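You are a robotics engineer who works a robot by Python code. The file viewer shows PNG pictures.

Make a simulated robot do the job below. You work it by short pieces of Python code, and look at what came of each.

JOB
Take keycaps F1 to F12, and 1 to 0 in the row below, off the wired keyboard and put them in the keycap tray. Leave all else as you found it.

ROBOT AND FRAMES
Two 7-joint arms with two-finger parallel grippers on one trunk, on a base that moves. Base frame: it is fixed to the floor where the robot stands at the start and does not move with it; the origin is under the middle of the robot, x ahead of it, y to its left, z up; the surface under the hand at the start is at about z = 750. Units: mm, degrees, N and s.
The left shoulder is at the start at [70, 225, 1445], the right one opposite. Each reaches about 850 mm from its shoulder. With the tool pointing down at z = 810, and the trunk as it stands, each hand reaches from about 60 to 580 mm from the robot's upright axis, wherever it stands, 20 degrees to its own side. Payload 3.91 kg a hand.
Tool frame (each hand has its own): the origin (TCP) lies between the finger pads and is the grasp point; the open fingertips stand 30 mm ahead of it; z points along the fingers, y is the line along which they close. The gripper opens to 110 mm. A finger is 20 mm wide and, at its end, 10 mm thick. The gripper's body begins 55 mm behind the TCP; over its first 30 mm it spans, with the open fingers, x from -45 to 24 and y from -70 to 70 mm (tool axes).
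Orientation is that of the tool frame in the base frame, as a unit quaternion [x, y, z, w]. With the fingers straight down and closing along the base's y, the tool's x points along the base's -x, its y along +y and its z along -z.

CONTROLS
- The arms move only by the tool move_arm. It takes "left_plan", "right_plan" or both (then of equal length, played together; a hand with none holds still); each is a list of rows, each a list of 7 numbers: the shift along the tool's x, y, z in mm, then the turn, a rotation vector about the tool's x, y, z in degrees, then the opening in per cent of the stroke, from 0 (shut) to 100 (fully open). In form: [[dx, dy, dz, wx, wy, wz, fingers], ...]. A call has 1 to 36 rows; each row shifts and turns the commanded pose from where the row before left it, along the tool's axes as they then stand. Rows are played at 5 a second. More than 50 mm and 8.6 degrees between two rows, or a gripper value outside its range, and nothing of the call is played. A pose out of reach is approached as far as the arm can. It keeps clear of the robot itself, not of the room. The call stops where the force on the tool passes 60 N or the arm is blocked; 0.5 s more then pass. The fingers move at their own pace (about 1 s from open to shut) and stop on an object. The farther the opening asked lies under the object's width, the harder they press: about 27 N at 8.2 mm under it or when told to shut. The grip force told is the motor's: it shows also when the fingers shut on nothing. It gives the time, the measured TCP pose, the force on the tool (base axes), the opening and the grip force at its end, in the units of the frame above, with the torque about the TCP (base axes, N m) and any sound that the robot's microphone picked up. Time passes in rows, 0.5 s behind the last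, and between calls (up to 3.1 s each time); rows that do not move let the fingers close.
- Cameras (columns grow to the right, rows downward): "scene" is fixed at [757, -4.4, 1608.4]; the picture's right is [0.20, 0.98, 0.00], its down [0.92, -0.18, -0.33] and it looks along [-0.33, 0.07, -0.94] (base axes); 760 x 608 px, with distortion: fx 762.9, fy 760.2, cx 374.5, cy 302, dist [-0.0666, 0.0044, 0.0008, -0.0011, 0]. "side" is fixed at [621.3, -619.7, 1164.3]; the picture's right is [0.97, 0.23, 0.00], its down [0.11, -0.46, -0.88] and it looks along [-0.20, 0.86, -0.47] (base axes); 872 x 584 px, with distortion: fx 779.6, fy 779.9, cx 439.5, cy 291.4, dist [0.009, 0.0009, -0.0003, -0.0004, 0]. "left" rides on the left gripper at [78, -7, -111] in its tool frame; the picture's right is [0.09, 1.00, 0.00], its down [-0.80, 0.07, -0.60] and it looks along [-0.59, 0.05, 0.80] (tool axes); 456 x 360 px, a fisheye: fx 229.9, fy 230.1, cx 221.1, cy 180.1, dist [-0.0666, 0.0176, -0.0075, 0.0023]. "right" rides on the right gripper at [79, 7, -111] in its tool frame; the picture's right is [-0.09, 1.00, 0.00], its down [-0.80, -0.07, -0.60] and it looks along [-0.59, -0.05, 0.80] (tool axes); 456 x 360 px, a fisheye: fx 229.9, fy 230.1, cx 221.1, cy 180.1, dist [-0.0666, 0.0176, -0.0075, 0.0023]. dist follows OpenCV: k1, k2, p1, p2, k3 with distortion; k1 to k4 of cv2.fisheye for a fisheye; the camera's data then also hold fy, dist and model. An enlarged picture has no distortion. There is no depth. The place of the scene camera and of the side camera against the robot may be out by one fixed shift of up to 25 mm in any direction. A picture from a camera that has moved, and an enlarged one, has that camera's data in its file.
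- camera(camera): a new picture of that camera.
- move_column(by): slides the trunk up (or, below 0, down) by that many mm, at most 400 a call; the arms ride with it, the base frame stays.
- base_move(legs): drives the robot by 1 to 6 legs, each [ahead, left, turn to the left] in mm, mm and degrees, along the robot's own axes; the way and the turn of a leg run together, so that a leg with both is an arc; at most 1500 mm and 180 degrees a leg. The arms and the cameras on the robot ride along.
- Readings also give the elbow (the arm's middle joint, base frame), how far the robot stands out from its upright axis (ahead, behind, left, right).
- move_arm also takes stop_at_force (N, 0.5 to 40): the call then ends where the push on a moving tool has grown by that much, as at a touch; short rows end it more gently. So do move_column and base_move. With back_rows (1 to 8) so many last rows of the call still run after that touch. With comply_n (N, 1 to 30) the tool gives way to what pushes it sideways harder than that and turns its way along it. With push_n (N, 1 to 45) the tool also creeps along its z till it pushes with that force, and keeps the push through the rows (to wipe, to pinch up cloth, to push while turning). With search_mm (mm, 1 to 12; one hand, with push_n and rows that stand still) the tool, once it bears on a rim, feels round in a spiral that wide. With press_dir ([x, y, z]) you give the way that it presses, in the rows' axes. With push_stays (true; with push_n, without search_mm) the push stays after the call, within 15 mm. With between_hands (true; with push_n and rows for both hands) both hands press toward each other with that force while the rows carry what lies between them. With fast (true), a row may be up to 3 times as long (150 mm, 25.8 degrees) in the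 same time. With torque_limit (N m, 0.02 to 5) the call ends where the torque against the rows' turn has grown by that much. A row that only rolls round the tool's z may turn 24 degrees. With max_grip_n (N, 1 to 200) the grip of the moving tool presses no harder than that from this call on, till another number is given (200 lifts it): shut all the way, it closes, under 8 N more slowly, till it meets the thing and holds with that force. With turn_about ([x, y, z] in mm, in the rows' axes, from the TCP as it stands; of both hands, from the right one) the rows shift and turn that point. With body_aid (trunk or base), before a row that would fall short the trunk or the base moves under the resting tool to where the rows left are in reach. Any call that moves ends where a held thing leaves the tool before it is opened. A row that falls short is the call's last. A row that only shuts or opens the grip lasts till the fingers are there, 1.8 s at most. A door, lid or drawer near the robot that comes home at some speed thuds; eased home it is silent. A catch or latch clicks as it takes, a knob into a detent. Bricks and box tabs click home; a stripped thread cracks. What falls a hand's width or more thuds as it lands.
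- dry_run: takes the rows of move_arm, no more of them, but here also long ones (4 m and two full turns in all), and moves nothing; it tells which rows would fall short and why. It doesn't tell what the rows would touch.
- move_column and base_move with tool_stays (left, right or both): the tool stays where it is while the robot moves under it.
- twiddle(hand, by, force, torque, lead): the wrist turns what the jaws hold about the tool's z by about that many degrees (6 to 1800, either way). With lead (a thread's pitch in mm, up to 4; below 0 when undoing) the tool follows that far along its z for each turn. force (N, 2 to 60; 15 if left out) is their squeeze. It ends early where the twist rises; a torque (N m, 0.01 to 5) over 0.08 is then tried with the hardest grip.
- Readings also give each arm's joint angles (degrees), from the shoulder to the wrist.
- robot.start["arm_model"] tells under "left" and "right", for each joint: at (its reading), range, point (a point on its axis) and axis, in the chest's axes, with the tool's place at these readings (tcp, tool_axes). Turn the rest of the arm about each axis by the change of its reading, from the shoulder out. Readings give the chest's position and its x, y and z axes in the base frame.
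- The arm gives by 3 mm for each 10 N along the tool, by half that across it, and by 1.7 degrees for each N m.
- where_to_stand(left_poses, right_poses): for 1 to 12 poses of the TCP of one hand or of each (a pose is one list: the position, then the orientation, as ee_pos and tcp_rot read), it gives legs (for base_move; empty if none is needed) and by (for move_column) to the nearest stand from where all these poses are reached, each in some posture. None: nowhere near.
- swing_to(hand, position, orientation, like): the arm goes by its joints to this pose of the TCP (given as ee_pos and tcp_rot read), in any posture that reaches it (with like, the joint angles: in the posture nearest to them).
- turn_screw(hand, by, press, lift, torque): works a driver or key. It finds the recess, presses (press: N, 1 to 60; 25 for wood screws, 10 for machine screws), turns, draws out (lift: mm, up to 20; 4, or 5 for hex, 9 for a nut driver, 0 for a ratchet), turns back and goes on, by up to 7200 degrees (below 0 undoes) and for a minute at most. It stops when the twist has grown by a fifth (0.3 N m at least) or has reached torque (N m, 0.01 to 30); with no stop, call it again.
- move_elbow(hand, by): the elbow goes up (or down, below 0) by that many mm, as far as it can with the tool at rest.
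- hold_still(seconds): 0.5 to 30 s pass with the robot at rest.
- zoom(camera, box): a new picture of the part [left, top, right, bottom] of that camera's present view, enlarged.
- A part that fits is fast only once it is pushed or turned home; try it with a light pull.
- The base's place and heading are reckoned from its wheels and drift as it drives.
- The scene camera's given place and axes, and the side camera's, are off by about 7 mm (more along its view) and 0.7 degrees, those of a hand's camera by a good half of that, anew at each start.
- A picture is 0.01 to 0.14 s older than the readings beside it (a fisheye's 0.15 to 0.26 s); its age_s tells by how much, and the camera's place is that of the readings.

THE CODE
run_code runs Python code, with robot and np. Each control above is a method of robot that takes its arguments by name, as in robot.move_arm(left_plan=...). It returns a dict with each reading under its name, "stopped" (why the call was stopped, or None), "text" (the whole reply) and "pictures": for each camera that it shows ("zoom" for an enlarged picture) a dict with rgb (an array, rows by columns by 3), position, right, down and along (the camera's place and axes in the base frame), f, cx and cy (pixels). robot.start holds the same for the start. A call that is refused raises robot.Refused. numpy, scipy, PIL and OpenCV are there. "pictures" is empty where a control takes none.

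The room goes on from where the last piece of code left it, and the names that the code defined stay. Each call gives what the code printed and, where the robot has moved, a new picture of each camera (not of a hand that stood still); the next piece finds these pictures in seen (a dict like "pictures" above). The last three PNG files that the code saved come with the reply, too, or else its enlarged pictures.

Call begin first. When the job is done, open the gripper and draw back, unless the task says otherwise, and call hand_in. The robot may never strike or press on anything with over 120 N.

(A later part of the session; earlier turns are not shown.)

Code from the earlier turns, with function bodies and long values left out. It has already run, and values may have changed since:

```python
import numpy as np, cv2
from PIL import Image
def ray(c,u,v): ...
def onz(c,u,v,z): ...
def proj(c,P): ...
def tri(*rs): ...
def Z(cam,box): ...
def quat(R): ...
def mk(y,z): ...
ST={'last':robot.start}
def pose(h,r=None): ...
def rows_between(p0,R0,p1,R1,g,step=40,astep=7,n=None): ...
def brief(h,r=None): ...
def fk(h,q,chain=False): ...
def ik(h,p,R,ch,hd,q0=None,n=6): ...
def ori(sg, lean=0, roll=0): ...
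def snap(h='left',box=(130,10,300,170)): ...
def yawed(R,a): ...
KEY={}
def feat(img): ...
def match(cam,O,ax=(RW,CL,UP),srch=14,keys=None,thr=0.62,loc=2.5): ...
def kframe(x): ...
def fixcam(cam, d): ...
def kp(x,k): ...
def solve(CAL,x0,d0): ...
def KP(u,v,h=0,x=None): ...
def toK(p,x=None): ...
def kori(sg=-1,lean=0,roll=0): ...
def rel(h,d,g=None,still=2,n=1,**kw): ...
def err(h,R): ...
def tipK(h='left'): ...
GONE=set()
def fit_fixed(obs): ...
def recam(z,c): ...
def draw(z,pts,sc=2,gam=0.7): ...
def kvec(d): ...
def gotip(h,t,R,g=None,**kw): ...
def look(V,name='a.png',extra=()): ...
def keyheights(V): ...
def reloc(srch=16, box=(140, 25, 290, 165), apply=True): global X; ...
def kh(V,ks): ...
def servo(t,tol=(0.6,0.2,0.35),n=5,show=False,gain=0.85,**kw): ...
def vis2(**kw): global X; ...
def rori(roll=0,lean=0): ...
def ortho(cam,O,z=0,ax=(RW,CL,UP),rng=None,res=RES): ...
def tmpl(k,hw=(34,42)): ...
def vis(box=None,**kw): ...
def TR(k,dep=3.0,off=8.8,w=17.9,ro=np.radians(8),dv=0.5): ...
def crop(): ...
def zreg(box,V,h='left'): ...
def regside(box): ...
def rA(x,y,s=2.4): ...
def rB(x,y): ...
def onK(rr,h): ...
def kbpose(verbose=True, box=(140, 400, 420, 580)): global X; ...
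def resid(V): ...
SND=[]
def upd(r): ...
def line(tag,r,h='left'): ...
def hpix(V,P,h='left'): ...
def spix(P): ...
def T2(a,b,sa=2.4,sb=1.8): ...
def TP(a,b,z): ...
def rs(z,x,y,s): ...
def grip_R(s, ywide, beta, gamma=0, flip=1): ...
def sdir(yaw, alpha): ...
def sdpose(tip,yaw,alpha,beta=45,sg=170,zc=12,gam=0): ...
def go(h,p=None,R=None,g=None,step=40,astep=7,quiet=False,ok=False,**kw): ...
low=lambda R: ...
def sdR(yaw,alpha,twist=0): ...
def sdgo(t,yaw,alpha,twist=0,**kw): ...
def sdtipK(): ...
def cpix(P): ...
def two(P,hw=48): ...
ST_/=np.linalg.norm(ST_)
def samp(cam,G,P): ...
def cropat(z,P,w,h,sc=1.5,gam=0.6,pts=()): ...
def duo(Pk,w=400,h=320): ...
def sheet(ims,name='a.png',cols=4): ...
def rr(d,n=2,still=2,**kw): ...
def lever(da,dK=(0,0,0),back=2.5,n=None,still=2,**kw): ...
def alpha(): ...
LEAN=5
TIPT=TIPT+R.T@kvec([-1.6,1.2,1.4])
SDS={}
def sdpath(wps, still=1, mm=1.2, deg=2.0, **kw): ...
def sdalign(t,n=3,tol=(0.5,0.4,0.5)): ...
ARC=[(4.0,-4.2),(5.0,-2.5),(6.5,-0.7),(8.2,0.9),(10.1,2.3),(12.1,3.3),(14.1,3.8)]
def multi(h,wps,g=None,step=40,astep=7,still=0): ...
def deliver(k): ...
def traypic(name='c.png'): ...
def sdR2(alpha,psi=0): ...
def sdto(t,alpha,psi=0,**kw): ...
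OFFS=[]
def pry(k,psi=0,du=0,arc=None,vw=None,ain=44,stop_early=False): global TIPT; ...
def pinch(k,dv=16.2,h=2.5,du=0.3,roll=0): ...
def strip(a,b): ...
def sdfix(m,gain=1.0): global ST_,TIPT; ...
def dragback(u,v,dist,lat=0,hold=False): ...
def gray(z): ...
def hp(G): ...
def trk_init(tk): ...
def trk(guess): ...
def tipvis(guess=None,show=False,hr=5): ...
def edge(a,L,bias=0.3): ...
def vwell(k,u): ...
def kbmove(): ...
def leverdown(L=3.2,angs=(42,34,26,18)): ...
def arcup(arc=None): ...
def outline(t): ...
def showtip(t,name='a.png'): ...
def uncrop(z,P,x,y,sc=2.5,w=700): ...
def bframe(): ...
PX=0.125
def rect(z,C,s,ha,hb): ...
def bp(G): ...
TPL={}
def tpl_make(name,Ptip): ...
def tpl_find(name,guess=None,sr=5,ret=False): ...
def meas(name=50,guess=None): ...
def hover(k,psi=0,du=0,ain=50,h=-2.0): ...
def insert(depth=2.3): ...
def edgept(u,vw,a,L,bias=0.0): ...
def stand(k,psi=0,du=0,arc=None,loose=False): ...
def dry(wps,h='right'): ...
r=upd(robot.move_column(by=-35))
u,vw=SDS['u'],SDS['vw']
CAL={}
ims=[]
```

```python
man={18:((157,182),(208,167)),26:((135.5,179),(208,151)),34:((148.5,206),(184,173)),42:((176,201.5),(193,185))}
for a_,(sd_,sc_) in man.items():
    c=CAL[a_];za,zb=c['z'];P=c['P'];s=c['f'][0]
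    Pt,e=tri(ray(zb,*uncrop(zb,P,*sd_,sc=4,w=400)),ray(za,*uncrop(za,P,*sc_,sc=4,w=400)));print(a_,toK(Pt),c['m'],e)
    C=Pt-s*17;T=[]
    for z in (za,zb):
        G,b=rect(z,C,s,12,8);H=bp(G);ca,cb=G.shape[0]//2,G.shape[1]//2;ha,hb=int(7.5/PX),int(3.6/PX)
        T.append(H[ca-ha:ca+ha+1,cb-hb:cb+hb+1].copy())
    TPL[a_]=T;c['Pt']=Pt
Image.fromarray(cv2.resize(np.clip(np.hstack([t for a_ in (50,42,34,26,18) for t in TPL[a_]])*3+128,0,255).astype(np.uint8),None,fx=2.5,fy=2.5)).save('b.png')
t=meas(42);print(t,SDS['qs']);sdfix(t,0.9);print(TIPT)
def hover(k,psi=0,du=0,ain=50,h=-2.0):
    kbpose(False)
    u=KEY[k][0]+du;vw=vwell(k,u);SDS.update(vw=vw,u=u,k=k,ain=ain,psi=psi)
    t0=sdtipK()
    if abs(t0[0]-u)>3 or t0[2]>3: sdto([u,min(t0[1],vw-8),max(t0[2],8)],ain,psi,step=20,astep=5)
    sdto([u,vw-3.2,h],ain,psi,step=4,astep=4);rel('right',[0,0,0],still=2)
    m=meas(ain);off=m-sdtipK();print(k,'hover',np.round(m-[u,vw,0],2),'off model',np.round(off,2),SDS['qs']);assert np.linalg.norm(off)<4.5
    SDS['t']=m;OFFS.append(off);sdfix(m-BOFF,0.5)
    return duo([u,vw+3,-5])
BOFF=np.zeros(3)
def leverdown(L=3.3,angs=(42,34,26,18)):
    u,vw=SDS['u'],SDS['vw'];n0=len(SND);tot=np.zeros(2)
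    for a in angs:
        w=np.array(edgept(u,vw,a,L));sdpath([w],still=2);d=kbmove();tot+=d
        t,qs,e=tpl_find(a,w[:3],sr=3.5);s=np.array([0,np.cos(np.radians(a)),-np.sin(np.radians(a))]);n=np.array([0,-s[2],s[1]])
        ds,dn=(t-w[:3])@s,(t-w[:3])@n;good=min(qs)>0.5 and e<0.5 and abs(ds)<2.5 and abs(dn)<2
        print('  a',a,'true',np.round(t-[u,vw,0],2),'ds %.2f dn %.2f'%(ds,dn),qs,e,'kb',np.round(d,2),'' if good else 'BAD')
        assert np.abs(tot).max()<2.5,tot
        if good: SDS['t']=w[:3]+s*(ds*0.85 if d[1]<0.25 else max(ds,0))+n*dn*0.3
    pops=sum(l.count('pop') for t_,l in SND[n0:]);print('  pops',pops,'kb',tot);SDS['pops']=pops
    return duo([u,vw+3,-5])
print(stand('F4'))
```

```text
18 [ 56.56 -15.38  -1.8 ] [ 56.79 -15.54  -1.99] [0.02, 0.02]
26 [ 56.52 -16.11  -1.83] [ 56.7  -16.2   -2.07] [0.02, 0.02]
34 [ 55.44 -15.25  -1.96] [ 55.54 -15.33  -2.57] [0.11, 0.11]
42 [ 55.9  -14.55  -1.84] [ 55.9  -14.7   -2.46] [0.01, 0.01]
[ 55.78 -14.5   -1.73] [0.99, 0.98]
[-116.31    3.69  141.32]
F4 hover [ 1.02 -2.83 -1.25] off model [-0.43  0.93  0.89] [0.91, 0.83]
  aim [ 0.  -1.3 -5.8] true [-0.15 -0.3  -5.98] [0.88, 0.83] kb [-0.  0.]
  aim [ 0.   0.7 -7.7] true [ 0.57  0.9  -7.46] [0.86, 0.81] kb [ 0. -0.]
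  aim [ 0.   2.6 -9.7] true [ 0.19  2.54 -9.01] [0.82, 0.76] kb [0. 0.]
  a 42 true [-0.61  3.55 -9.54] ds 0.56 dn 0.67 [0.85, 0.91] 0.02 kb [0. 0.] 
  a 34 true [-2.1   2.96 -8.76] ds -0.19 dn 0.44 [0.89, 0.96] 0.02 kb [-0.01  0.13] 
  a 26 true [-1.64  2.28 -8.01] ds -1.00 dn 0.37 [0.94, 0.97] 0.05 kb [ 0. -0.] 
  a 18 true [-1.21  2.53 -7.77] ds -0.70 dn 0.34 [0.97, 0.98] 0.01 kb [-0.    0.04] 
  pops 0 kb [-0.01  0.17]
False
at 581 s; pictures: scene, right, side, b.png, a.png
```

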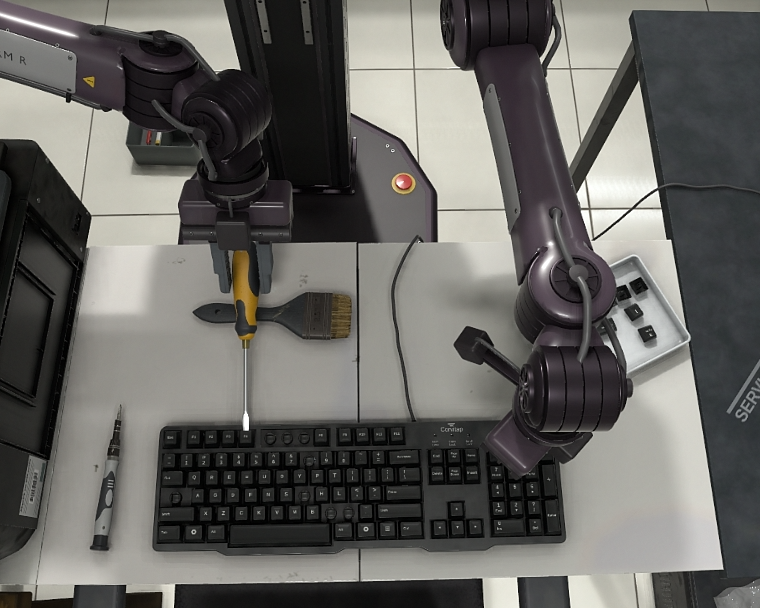

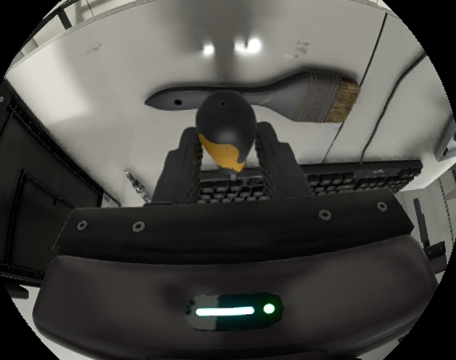

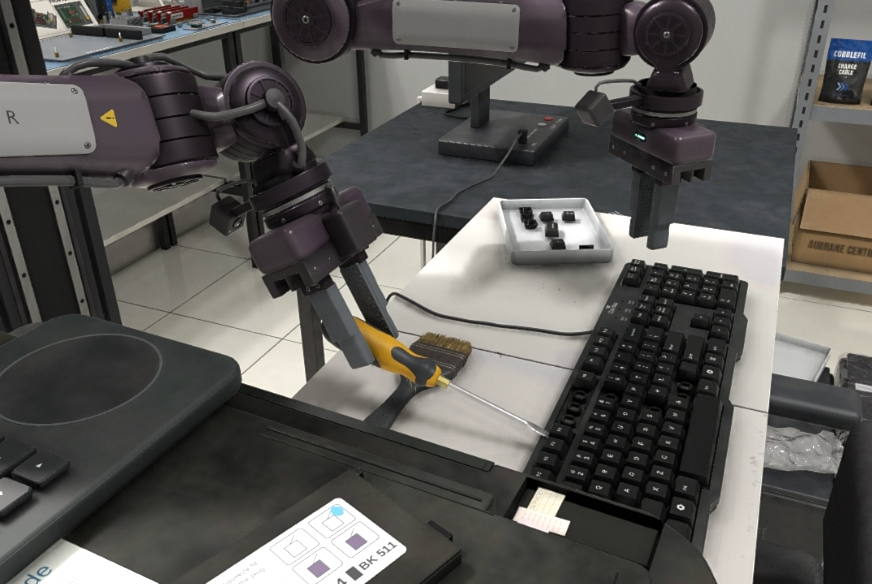

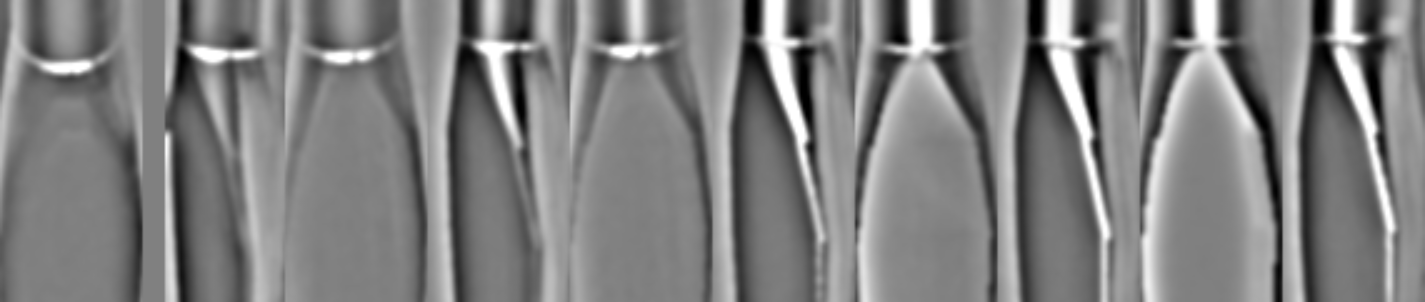

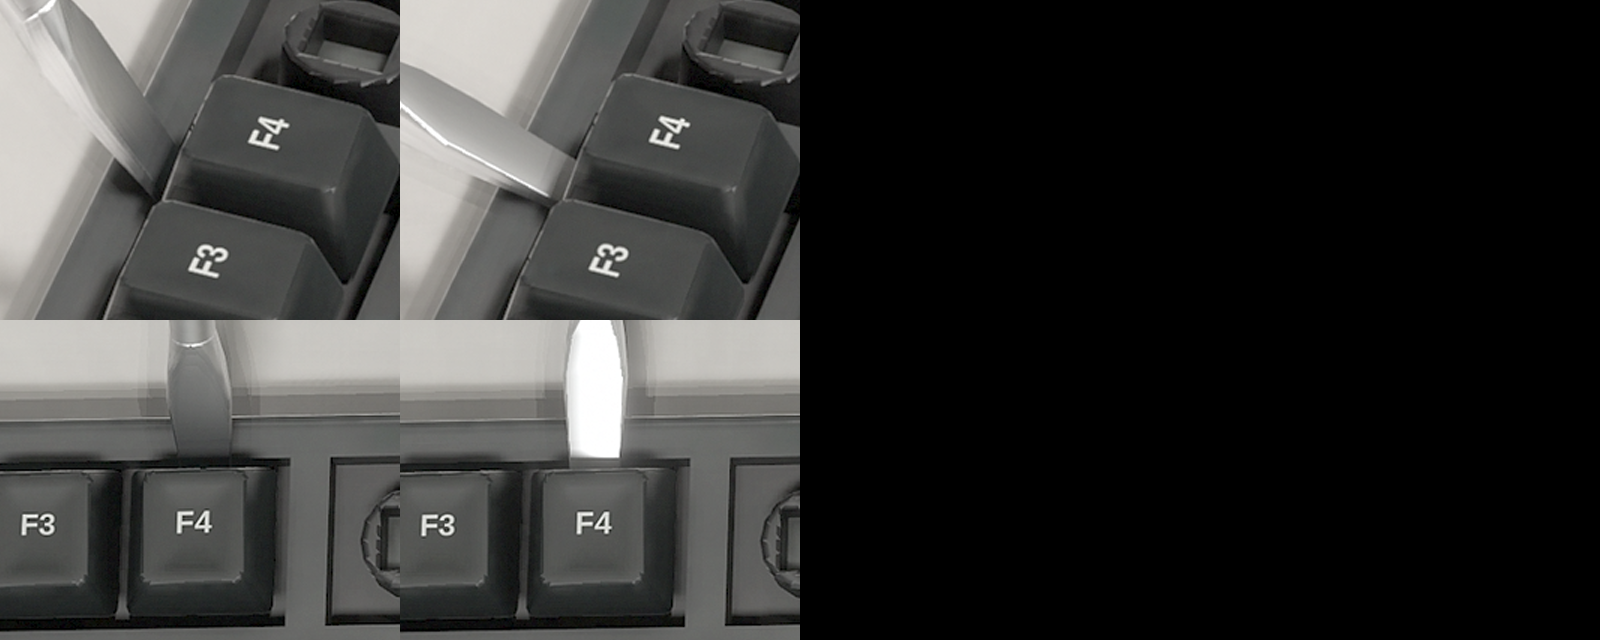

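```python
def twist(deg,back=True,still=0):
    n=int(np.ceil(abs(deg)/2.5));rv=ST_*deg/n;n0=len(SND)
    rows=[[0,0,0,*map(float,rv),0.]]*n
    if back: rows=rows+[[0,0,0,0,0,0,0.]]+[[0,0,0,*map(float,-rv),0.]]*n
    r=upd(robot.move_arm(right_plan=rows+[[0,0,0,0,0,0,0.]]*still,turn_about=[float(x) for x in TIPT]))
    bad=[l for l in r['text'].split('\n') if 'out of reach' in l];assert not bad and not r['stopped'],(bad,r['stopped'])
    return sum(l.count('pop') for t_,l in SND[n0:])
u,vw=SDS['u'],SDS['vw'];ims=[]
for i in range(2):
    p_=twist(6,back=False,still=2);print(p_,kbmove(),tpl_find(18,SDS['t'],3.5)[0]-[u,vw,0],ST['last']['right_mean force']);ims.append(duo([u,vw+3,-5]))
    if p_: break
twist(-6*(i+1),back=False,still=2);print(kbmove(),tpl_find(18,SDS['t'],3.5)[0]-[u,vw,0]);ims.append(duo([u,vw+3,-5]));sheet(ims,cols=3)
```

```text
>> 581.9 heard: pop
1 [-0.    0.01] [-1.8   2.99 -7.48] [0.0, 0.26, -0.55]
[0. 0.] [-0.74  2.82 -6.94]
at 584 s; pictures: scene, side, a.png
```

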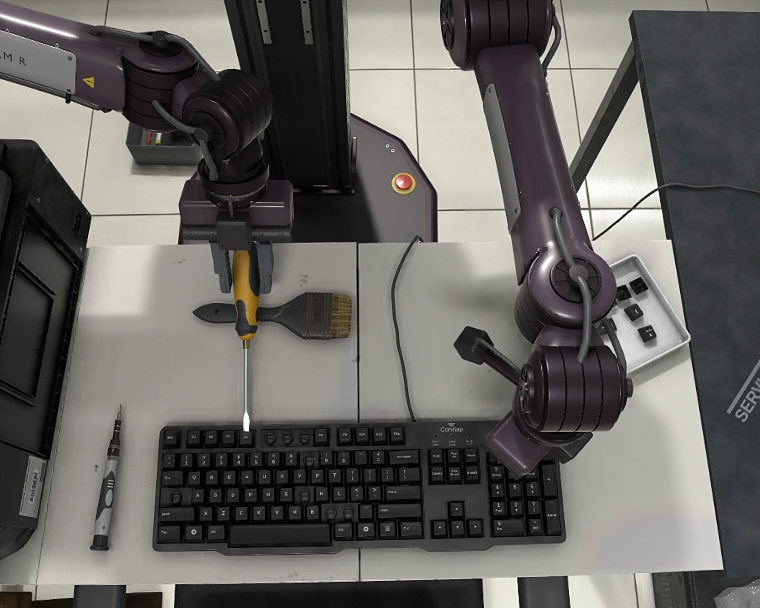

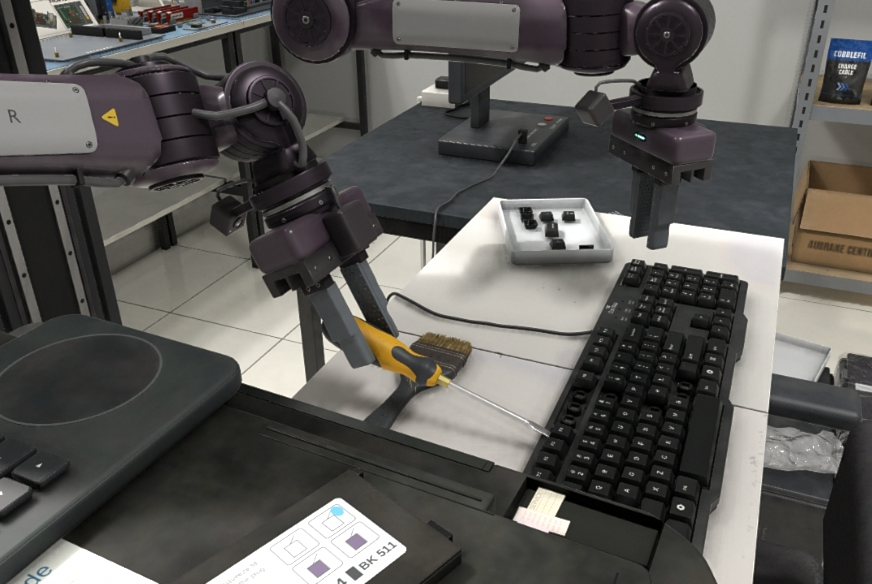

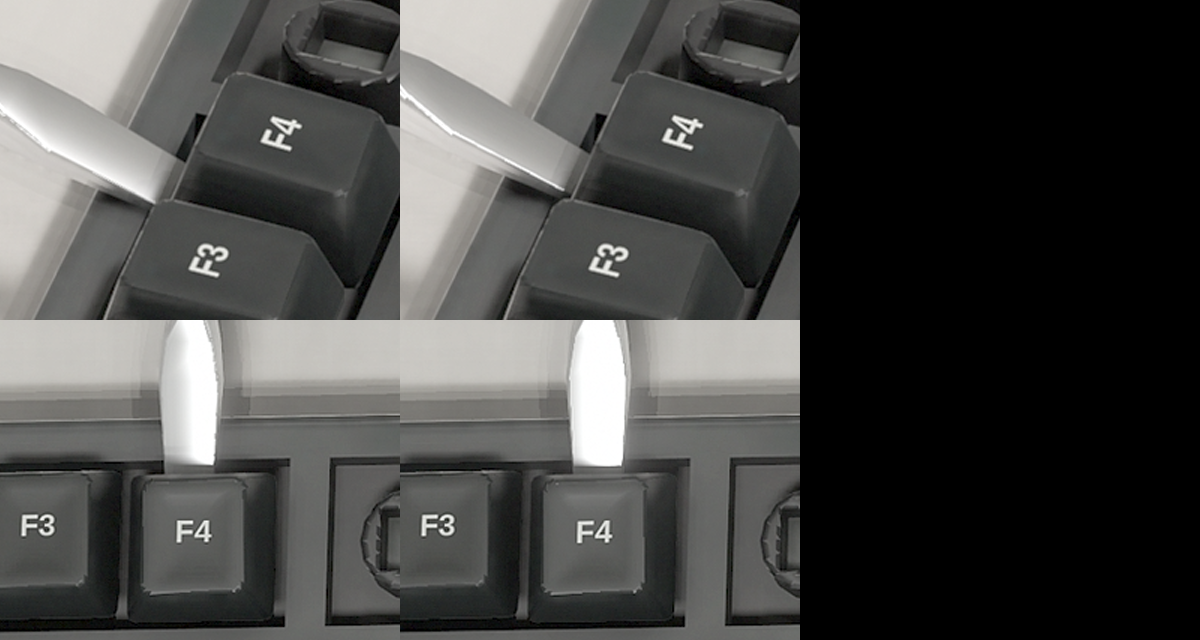

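```python
def upd18(gain=0.8,sr=3.5,tag=''):
    t,qs,e=tpl_find(SDS['a'] if SDS['a'] in TPL else 18,SDS['t'],sr);good=min(qs)>0.5 and e<0.5 and np.linalg.norm(t-SDS['t'])<3
    print('  '+tag,'aim',np.round(SDS['t']-[SDS['u'],SDS['vw'],0],2),'true',np.round(t-[SDS['u'],SDS['vw'],0],2),qs,e,'' if good else 'BAD')
    if good: SDS['t']=SDS['t']+gain*(t-SDS['t'])
    return t
def arcup(arc=None):
    u,vw=SDS['u'],SDS['vw'];GONE.add(SDS['k']);arc=arc or ARC;ims=[]
    sdpath([(u,vw+3.5,-6.3,18)]+[(u,vw+a,b,18) for a,b in arc[:2]],still=1);d=kbmove();ims.append(duo([u,vw+8,-2]));upd18(0.7)
    assert np.abs(d).max()<1.2,d
    sdpath([(u,vw+a,b,18) for a,b in arc[2:]],still=2);d=kbmove();print('  arc kb',d);ims.append(duo([u,vw+12,0]));upd18(0)
    return ims
upd18();ims=arcup();sheet(ims,cols=2)
```

```text
aim [ 0.    2.55 -8.03] true [-0.74  2.82 -6.94] [0.97, 0.98] 0.02 
   aim [ 0.   5.  -2.5] true [ 0.48  4.56 -2.66] [0.97, 0.98] 0.02 
  arc kb [-0. -0.]
   aim [ 0.  14.1  3.8] true [-0.24 13.7   2.91] [0.91, 0.78] 0.03
at 589 s; pictures: scene, right, side, a.png
```

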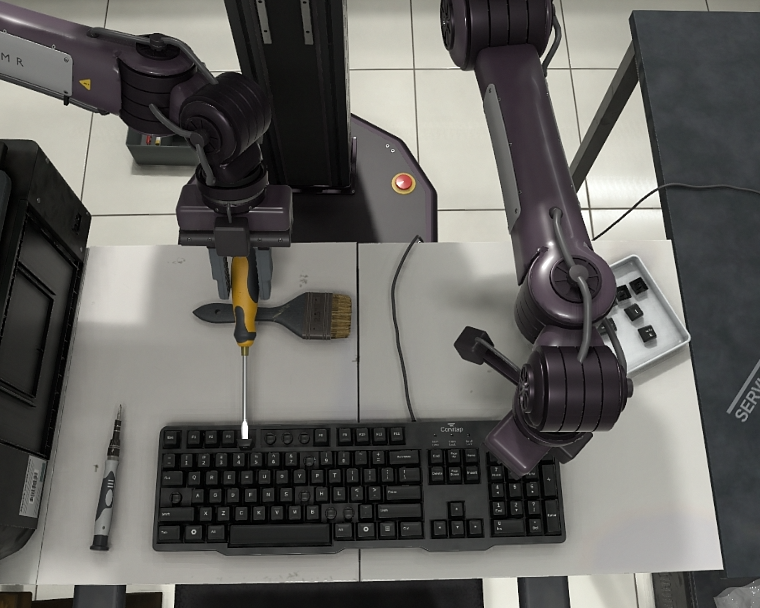

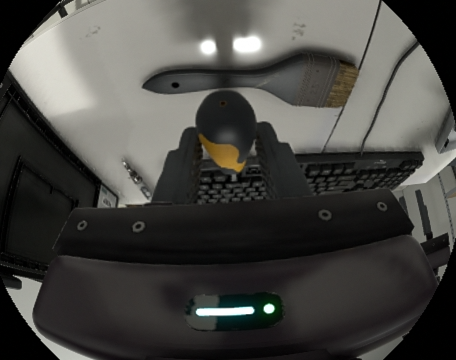

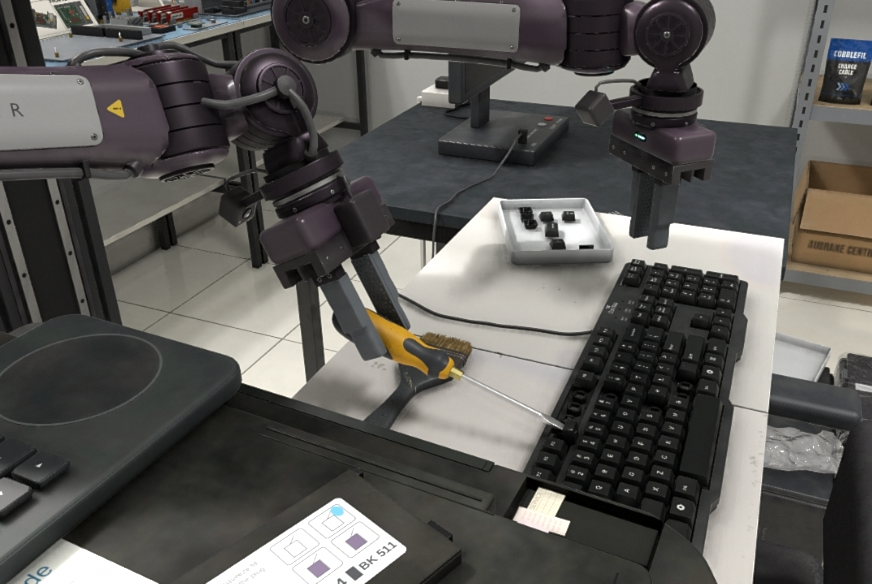

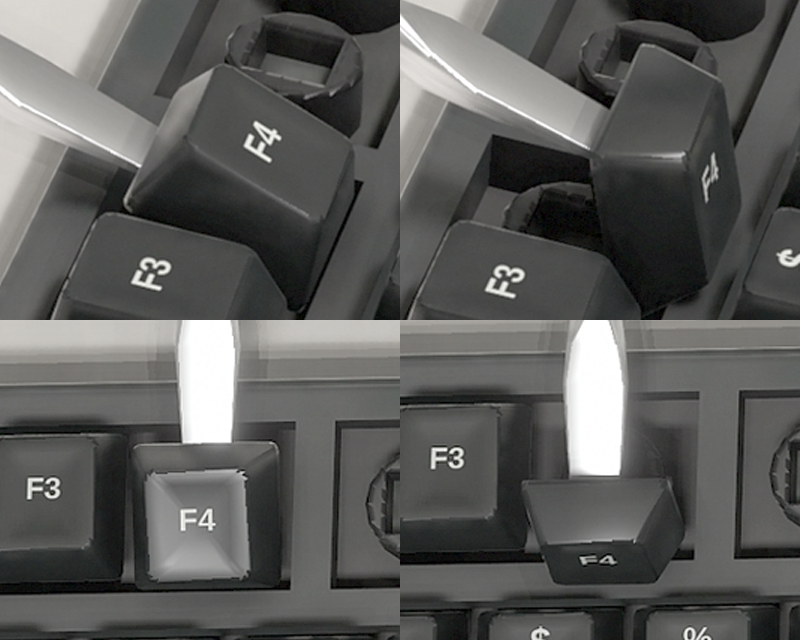

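```python
ARC=[(4.0,-4.2),(5.0,-2.5),(6.6,-0.6),(8.5,1.1),(10.6,2.5),(12.8,3.5),(15.0,4.0)]
upd18(0.9);sdpath([(u,vw+15.0,4.0,18)],still=2);upd18(0);im0=duo([u,vw+12,0])
def dryL(u,v,h=2.5):
    p,R=pose('left');RI=rori(0,LEAN);tp=lambda t:KP(*t)-30*RI[:,2];rows=[]
    for t in ([min(u+110,300),v+5,32],[u+25,v,24],[u,v,14],[u,v,h],[u,v,30]):
        rows+=rows_between(p,R,tp(t),RI,24,40,8);p,R=tp(t),RI
    return robot.dry_run(left_plan=rows)['text']
print(dryL(u,vw+16.2))
for uu,vv in ((37,4.5),(18,4.5),(0,4.5),(-7,29),(50,29),(106,29)): print(uu,vv,dryL(uu,vv))
Image.fromarray(im0).save('a.png')
```

```text
aim [ 0.  14.1  3.8] true [-0.24 13.7   2.91] [0.91, 0.78] 0.03 
   aim [ 0. 15.  4.] true [ 0.14 14.82  4.23] [0.88, 0.76] 0.02 
every row is in reach
37 4.5 every row is in reach
18 4.5 every row is in reach
0 4.5 every row is in reach
-7 29 left hand would fall short: row 12 (row 12: the arm would meet the robot's body; short by 10.0 mm and 0.0 degrees; the last pose is in reach with the trunk moved by -50.0 mm; with body_aid the robot looks for a place from which the rows are in reach)
50 29 every row is in reach
106 29 every row is in reach
at 590 s; pictures: scene, side, a.png
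```

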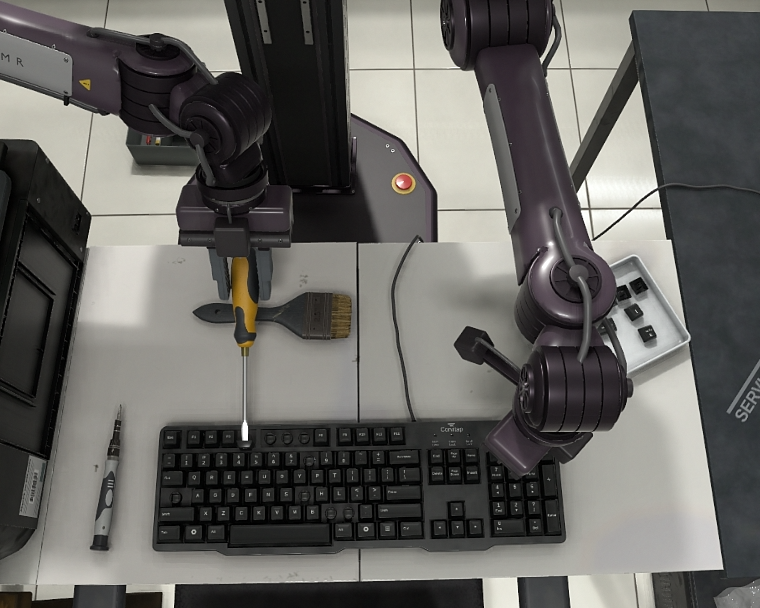

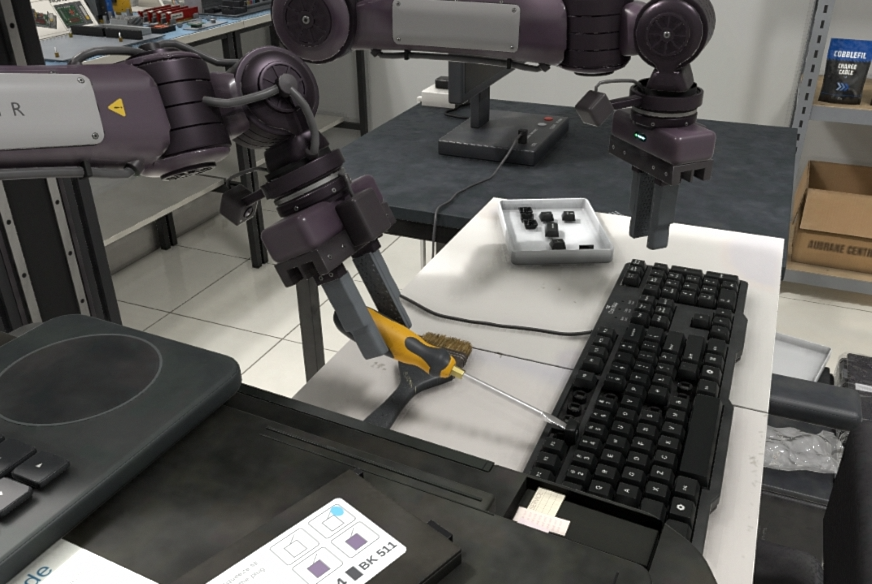

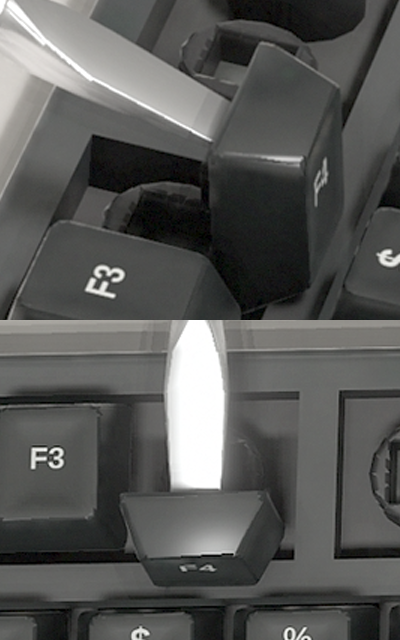

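```python
def leverdown(L=3.4,angs=(42,34,26,18),loose=False):
    u,vw=SDS['u'],SDS['vw'];n0=len(SND);tot=np.zeros(2);npop=lambda:sum(l.count('pop') for t_,l in SND[n0:])
    for a in angs:
        w=np.array(edgept(u,vw,a,L));sdpath([w],still=2);d=kbmove();tot+=d
        if a<=26 and not npop() and not loose:
            for dg in ((6,) if a>20 else (7,12)):
                if twist(dg,still=2): break
            d=d+kbmove();print('  twisted',dg)
        t,qs,e=tpl_find(a,w[:3],sr=3.5);s=np.array([0,np.cos(np.radians(a)),-np.sin(np.radians(a))]);n=np.array([0,-s[2],s[1]])
        ds,dn=(t-w[:3])@s,(t-w[:3])@n;good=min(qs)>0.5 and e<0.5 and abs(ds)<2.5 and abs(dn)<2
        print('  a',a,'true',np.round(t-[u,vw,0],2),'ds %.2f dn %.2f'%(ds,dn),qs,e,'kb',np.round(d,2),'' if good else 'BAD')
        assert np.abs(tot).max()<2.5,tot
        if good: SDS['t']=w[:3]+s*(ds*0.85 if d[1]<0.25 else max(ds,0))+n*dn*(0.3 if a>20 else 0.8)+[0.5*(t[0]-u),0,0]
    pops=npop();print('  pops',pops,'kb',tot);SDS['pops']=pops
    return duo([u,vw+3,-5])
def arcup(arc=None):
    u,vw=SDS['u'],SDS['vw'];GONE.add(SDS['k']);arc=arc or ARC;ims=[]
    sdpath([(u,vw+3.6,-6.3,18)]+[(u,vw+a,b,18) for a,b in arc[:2]],still=1);d=kbmove();ims.append(duo([u,vw+8,-2]));upd18(0.7)
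    assert np.abs(d).max()<1.2,d
    sdpath([(u,vw+a,b,18) for a,b in arc[2:-2]],still=1);upd18(0.7)
    sdpath([(u,vw+a,b,18) for a,b in arc[-2:]],still=2);d=kbmove();print('  arc kb',d);ims.append(duo([u,vw+12,0]));upd18(1)
    return ims
def stand(k,psi=0,du=0,arc=None,loose=False):
    hover(k,psi,du);ims=[insert()]
    if SDS['ok']:
        ims.append(leverdown(loose=loose))
        if SDS['pops'] or loose: ims+=arcup(arc)
    sheet(ims,cols=4);return len(ims)==4
def take(k,**kw):
    ims=pinch(k,**kw);sheet(ims,'b.png',cols=3);deliver(k)
take('F4');print(stand('F3'))
```

```text
F4 tip [57.21  4.02  2.8 ] w 17.2 5.1
delivered F4 slot (78, 33) n 5
F3 hover [ 0.02 -3.07 -1.7 ] off model [0.14 1.31 0.42] [0.88, 0.8]
  aim [ 0.  -1.3 -5.8] true [ 0.05 -2.16 -5.17] [0.87, 0.8] kb [ 0. -0.]
  aim [ 0.   0.7 -7.7] true [ 0.15  0.43 -6.88] [0.83, 0.79] kb [-0.  0.]
  aim [ 0.   2.6 -9.7] true [ 0.25  3.06 -9.56] [0.77, 0.71] kb [-0.  0.]
  a 42 true [-0.85  2.72 -8.96] ds -0.55 dn 0.54 [0.87, 0.93] 0.01 kb [-0. -0.] 
  a 34 true [ 0.27  2.41 -8.41] ds -0.95 dn 0.41 [0.92, 0.97] 0.01 kb [-0.    0.02] 
   >> 626.2 heard: pop
  a 26 true [ 0.18  2.52 -8.13] ds -0.83 dn 0.35 [0.95, 0.97] 0.02 kb [-0.21  0.92] 
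  a 18 true [ 0.89  2.02 -7.22] ds -1.46 dn 0.70 [0.96, 0.98] 0.02 kb [0. 0.] 
  pops 1 kb [-0.21  0.94]
   aim [ 0.   5.  -2.5] true [ 0.55  3.76 -2.64] [0.97, 0.98] 0.0 
Traceback (most recent call last):
  File "code101", line 31, in <module>
    take('F4');print(stand('F3'))
                     ~~~~~^^^^^^
  File "code101", line 27, in stand
    if SDS['pops'] or loose: ims+=arcup(arc)
                                  ~~~~~^^^^^
  File "code101", line 19, in arcup
    assert np.abs(d).max()<1.2,d
           ^^^^^^^^^^^^^^^^^^^
AssertionError: [-0.28  1.45]
at 631 s; pictures: scene, right, side, b.png
```

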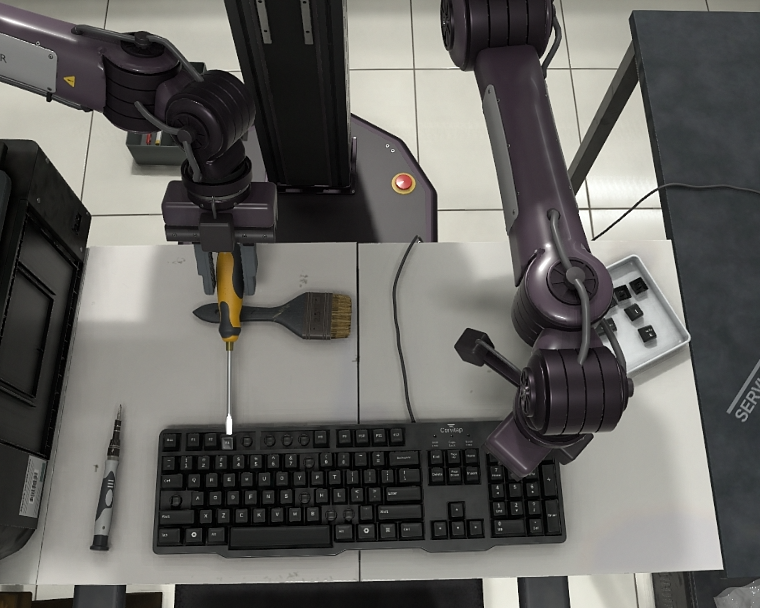

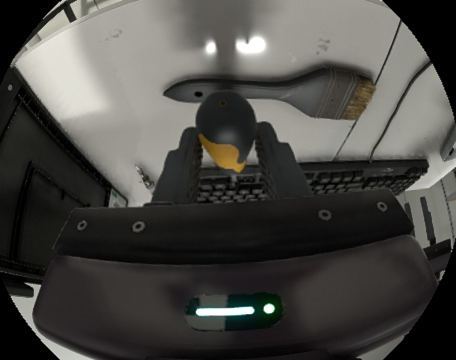

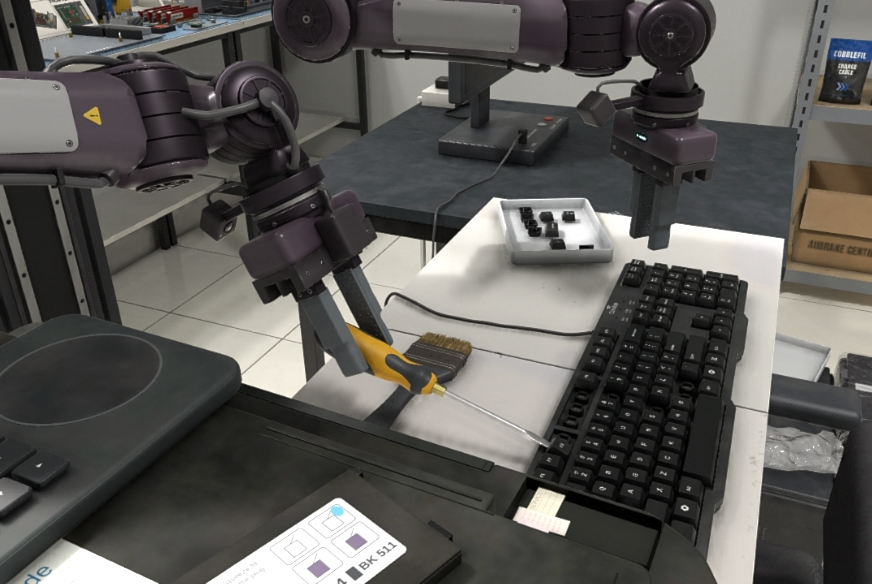

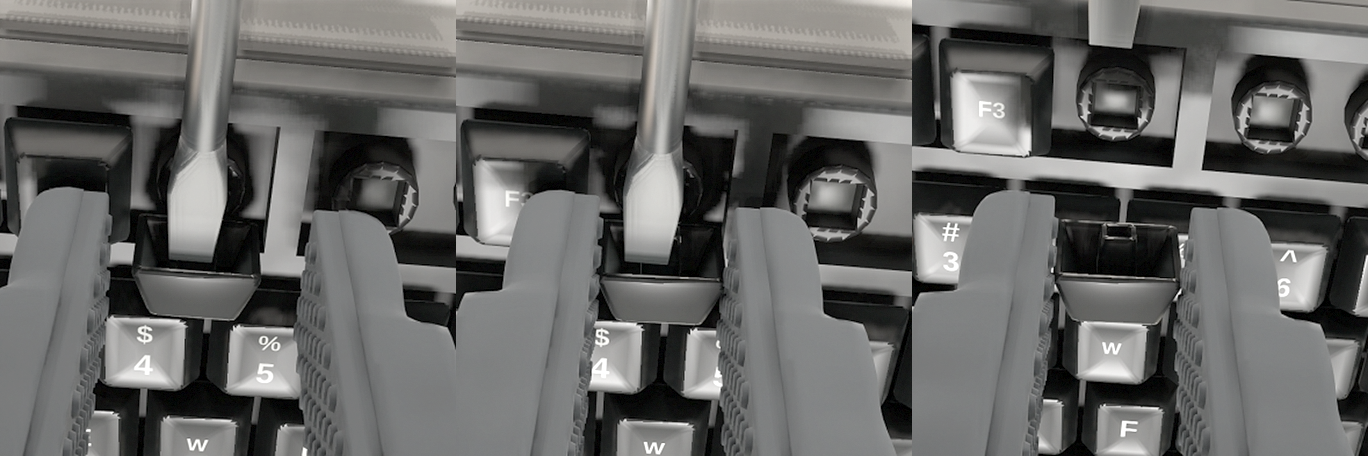

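```python
u,vw=SDS['u'],SDS['vw'];kbpose();print(SDS['t']-[u,vw,0]);upd18(1);showtip(SDS['t'])
```

```text
kb 49 [-0.  0. -0.] 0.18 off start [-3.55  6.06] [ -3.88 -10.03]
[ 0.39  4.13 -2.6 ]
   aim [ 0.39  4.13 -2.6 ] true [ 0.54  3.78 -2.62] [0.98, 0.97] 0.02
at 631 s; pictures: a.png
```

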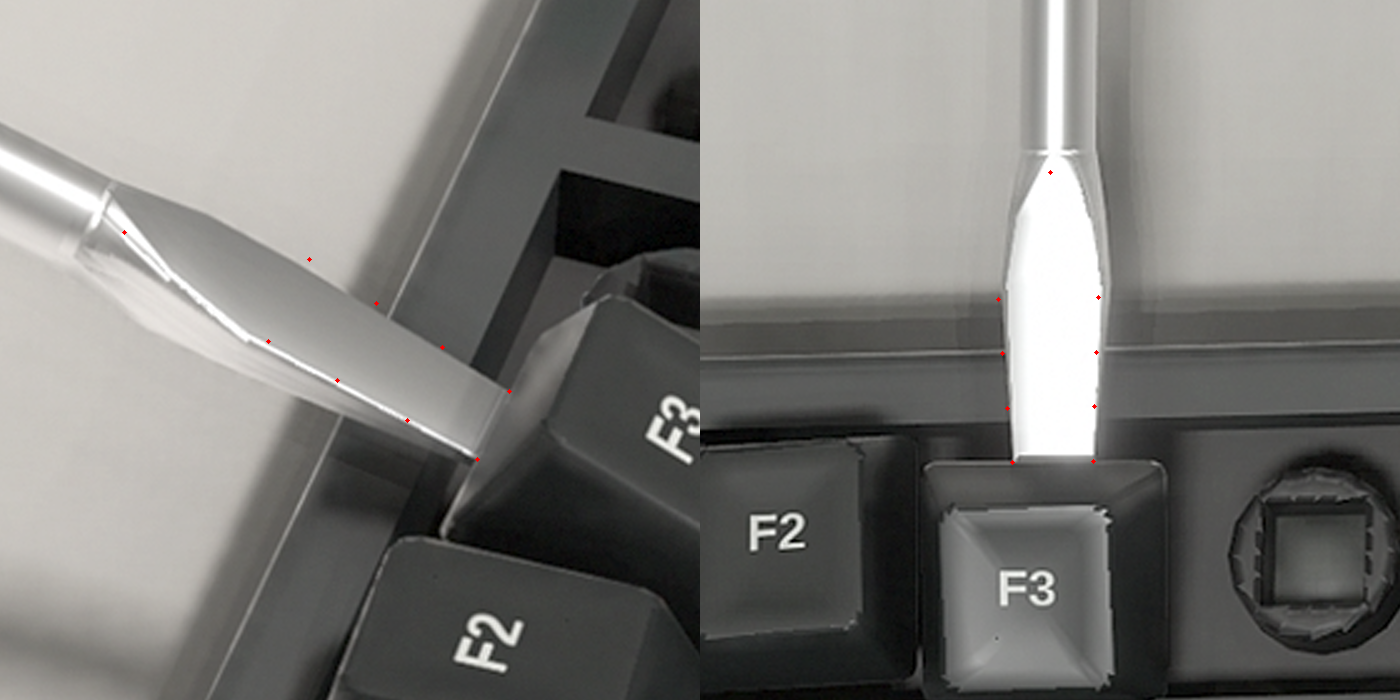

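```python
sdpath([(u,vw+2.0,-3.5,18),(u,vw-1.5,-3.0,18),(u,vw-3.0,-1.5,18)],mm=0.8,still=2);im0=duo([u,vw+3,-5]);kbpose()
FF=0.55
def svec(a): return np.array([0,np.cos(np.radians(a)),-np.sin(np.radians(a))]),np.array([0,np.sin(np.radians(a)),np.cos(np.radians(a))])
def leverdown(L=3.15,angs=(42,34,26),loose=False):
    u,vw=SDS['u'],SDS['vw'];n0=len(SND);tot=np.zeros(2);npop=lambda:sum(l.count('pop') for t_,l in SND[n0:])
    for a in angs:
        s,n=svec(a);w=np.array(edgept(u,vw,a,L));SDS['t']=SDS['t']-s*FF;sdpath([w],still=2);d=kbmove();tot+=d
        if a<=34 and not npop() and not loose:
            for dg in ((8,) if a>30 else (8,13)):
                if twist(dg,still=2): break
            d2=kbmove();d=d+d2;tot+=d2;print('  twisted',dg)
        t,qs,e=tpl_find(a,w[:3],sr=3.5)
        ds,dn=(t-w[:3])@s,(t-w[:3])@n;good=min(qs)>0.5 and e<0.5 and abs(ds)<2.5 and abs(dn)<2
        print('  a',a,'true',np.round(t-[u,vw,0],2),'ds %.2f dn %.2f'%(ds,dn),qs,e,'kb',np.round(d,2),'' if good else 'BAD')
        assert np.abs(tot).max()<2.5,tot
        if good: SDS['t']=w[:3]+s*ds*0.85+n*dn*0.4+[0.5*(t[0]-u),0,0]
        if a<=34 and (npop() or loose): break
    pops=npop();print('  pops',pops,'kb',tot);SDS['pops']=pops
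    return duo([u,vw+3,-5])
def arcup(arc=None,stop=False):
    u,vw=SDS['u'],SDS['vw'];GONE.add(SDS['k']);arc=arc or ARC;ims=[];a=SDS['a']
    sdpath([(u,vw+3.0,-7.4,a),(u,vw+3.4,-6.0,a),(u,vw+4.4,-4.6,a)],mm=0.8,still=2);d=kbmove();upd18(0.8,tag='lift kb %s'%np.round(d,2));ims.append(duo([u,vw+8,-2]))
    assert np.abs(d).max()<1.2,d
    if a>30:
        SDS['t']=SDS['t']-svec(26)[0]*FF;sdpath([(u,vw+5.0,-3.4,26)],still=2);upd18(0.8)
    SDS['t']=SDS['t']-svec(18)[0]*FF;sdpath([(u,vw+5.7,-2.0,18)],still=2);d=kbmove();upd18(0.8,tag='kb %s'%np.round(d,2))
    assert np.abs(d).max()<1.2,d
    if stop: return ims+[duo([u,vw+8,-2])]
    sdpath([(u,vw+a,b,18) for a,b in arc[2:-2]],still=1);upd18(0.7)
    sdpath([(u,vw+a,b,18) for a,b in arc[-2:]],still=2);d=kbmove();print('  arc kb',d);ims.append(duo([u,vw+12,0]));upd18(1)
    return ims
Image.fromarray(im0).save('b.png')
print(stand('F3',loose=True))
```

```text
kb 49 [-0.  0. -0.] 0.18 off start [-3.55  6.06] [ -3.88 -10.03]
F3 hover [-0.03 -1.98 -0.72] off model [-0.35  1.08  0.99] [0.87, 0.79]
  aim [ 0.  -1.3 -5.8] true [-0.32 -1.51 -5.55] [0.87, 0.79] kb [-0.  0.]
  aim [ 0.   0.7 -7.7] true [-0.15  2.12 -7.78] [0.75, 0.69] kb [-0.  0.]
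  aim [ 0.   2.6 -9.7] true [-0.43  2.22 -8.75] [0.78, 0.69] kb [0. 0.]
  a 42 true [-1.63  3.43 -9.46] ds 0.56 dn 0.67 [0.84, 0.86] 0.0 kb [0. 0.] 
  a 34 true [ 0.24  3.84 -7.66] ds 0.06 dn 1.85 [0.86, 0.93] 0.01 kb [0. 0.] 
  pops 0 kb [0. 0.]
  lift kb [-0. -0.] aim [ 0.   4.4 -4.6] true [ 0.95  4.55 -4.88] [0.85, 0.93] 0.02 
   aim [ 0.   5.  -3.4] true [-0.93  5.32 -3.26] [0.93, 0.93] 0.1 
  kb [ 0. -0.] aim [ 0.   5.7 -2. ] true [-0.25  5.15 -2.11] [0.97, 0.94] 0.04 
   aim [ 0.  10.6  2.5] true [0.53 9.77 2.72] [0.94, 0.87] 0.03 
  arc kb [0. 0.]
   aim [ 0. 15.  4.] true [-0.23 14.87  4.35] [0.87, 0.72] 0.03 
True
at 654 s; pictures: scene, right, side, b.png, a.png
```

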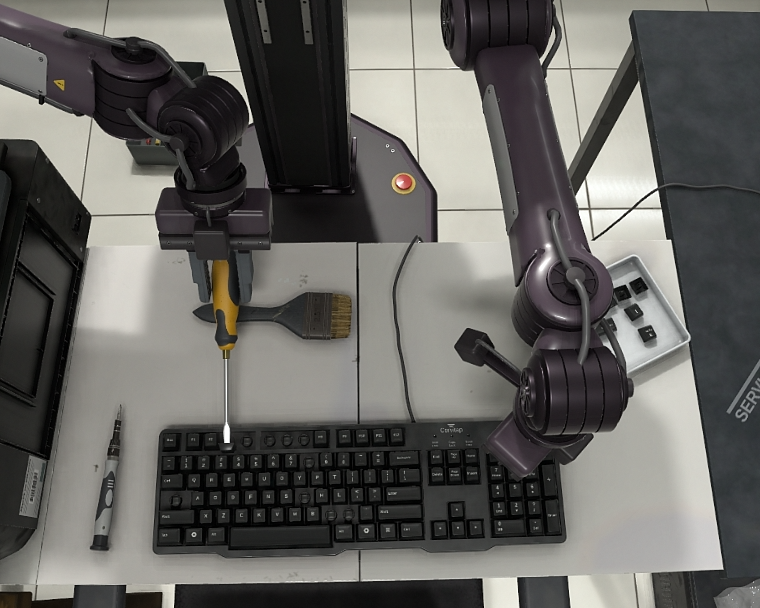

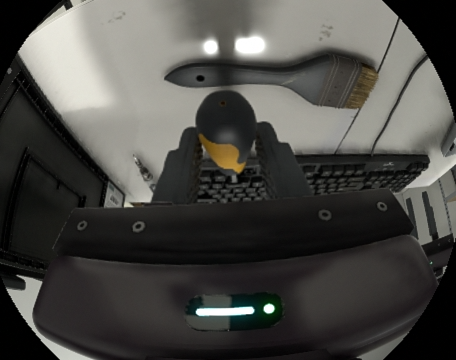

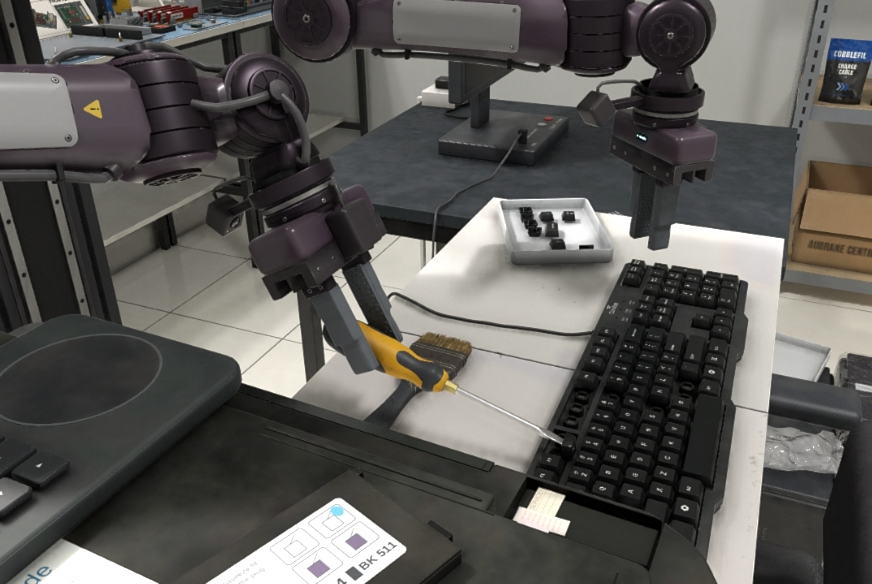

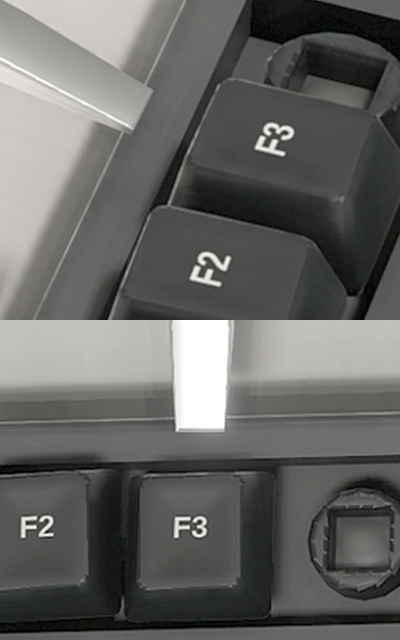

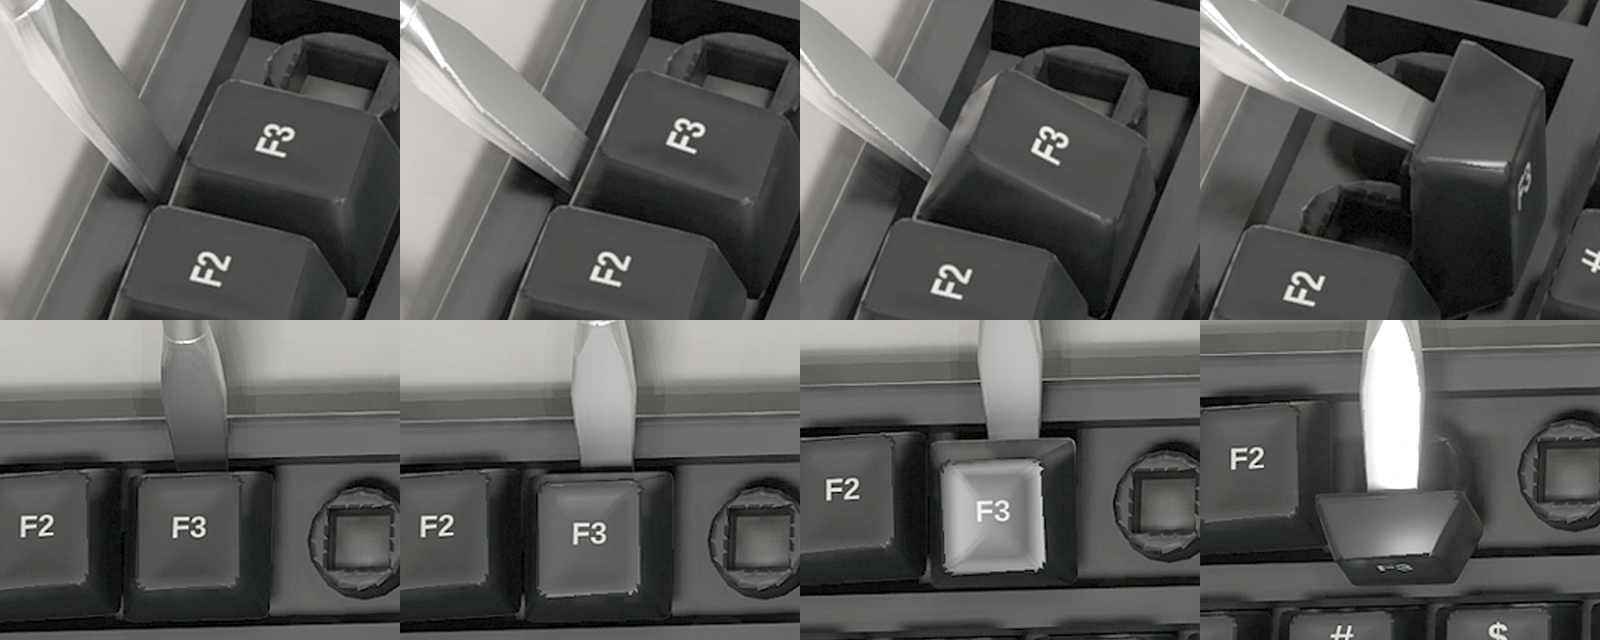

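```python
take('F3');print(stand('F2'));print(ST['last']['right_elbow'])
```

```text
F3 tip [38.7   4.02  3.29] w 16.8 7.1
delivered F3 slot (58, 33) n 6
F2 hover [ 0.89 -1.24 -2.1 ] off model [0.42 2.28 2.25] [0.85, 0.73]
  aim [ 0.  -1.3 -5.8] true [-0.69 -1.19 -5.38] [0.84, 0.73] kb [0. 0.]
  aim [ 0.   0.7 -7.7] true [ 0.04  1.54 -8.1 ] [0.74, 0.65] kb [ 0. -0.]
  aim [ 0.   2.6 -9.7] true [ 0.13  2.74 -9.25] [0.72, 0.61] kb [-0. -0.]
  a 42 true [ 0.59  2.61 -8.77] ds -0.50 dn 0.63 [0.84, 0.85] 0.0 kb [ 0. -0.] 
   >> 692.4 heard: pop
  twisted 8
  a 34 true [ 0.19  3.71 -8.27] ds 0.30 dn 1.28 [0.85, 0.87] 0.02 kb [-0.15  0.61] 
  pops 1 kb [-0.15  0.61]
  lift kb [ 0.   -0.02] aim [ 0.   4.4 -4.6] true [ 0.23  3.95 -4.58] [0.85, 0.9] 0.02 
   aim [ 0.   5.  -3.4] true [-0.69  5.06 -2.28] [0.92, 0.88] 0.03 
  kb [ 0. -0.] aim [ 0.   5.7 -2. ] true [ 0.65  6.26 -1.59] [0.95, 0.88] 0.01 
   aim [ 0.  10.6  2.5] true [-0.18 10.93  1.52] [0.92, 0.79] 0.03 
  arc kb [-0.  0.]
   aim [ 0. 15.  4.] true [-0.13 13.82  4.14] [0.9, 0.72] 0.08 
True
[144.5, -419.8, 1084.7]
at 701 s; pictures: scene, right, side, b.png, a.png
```

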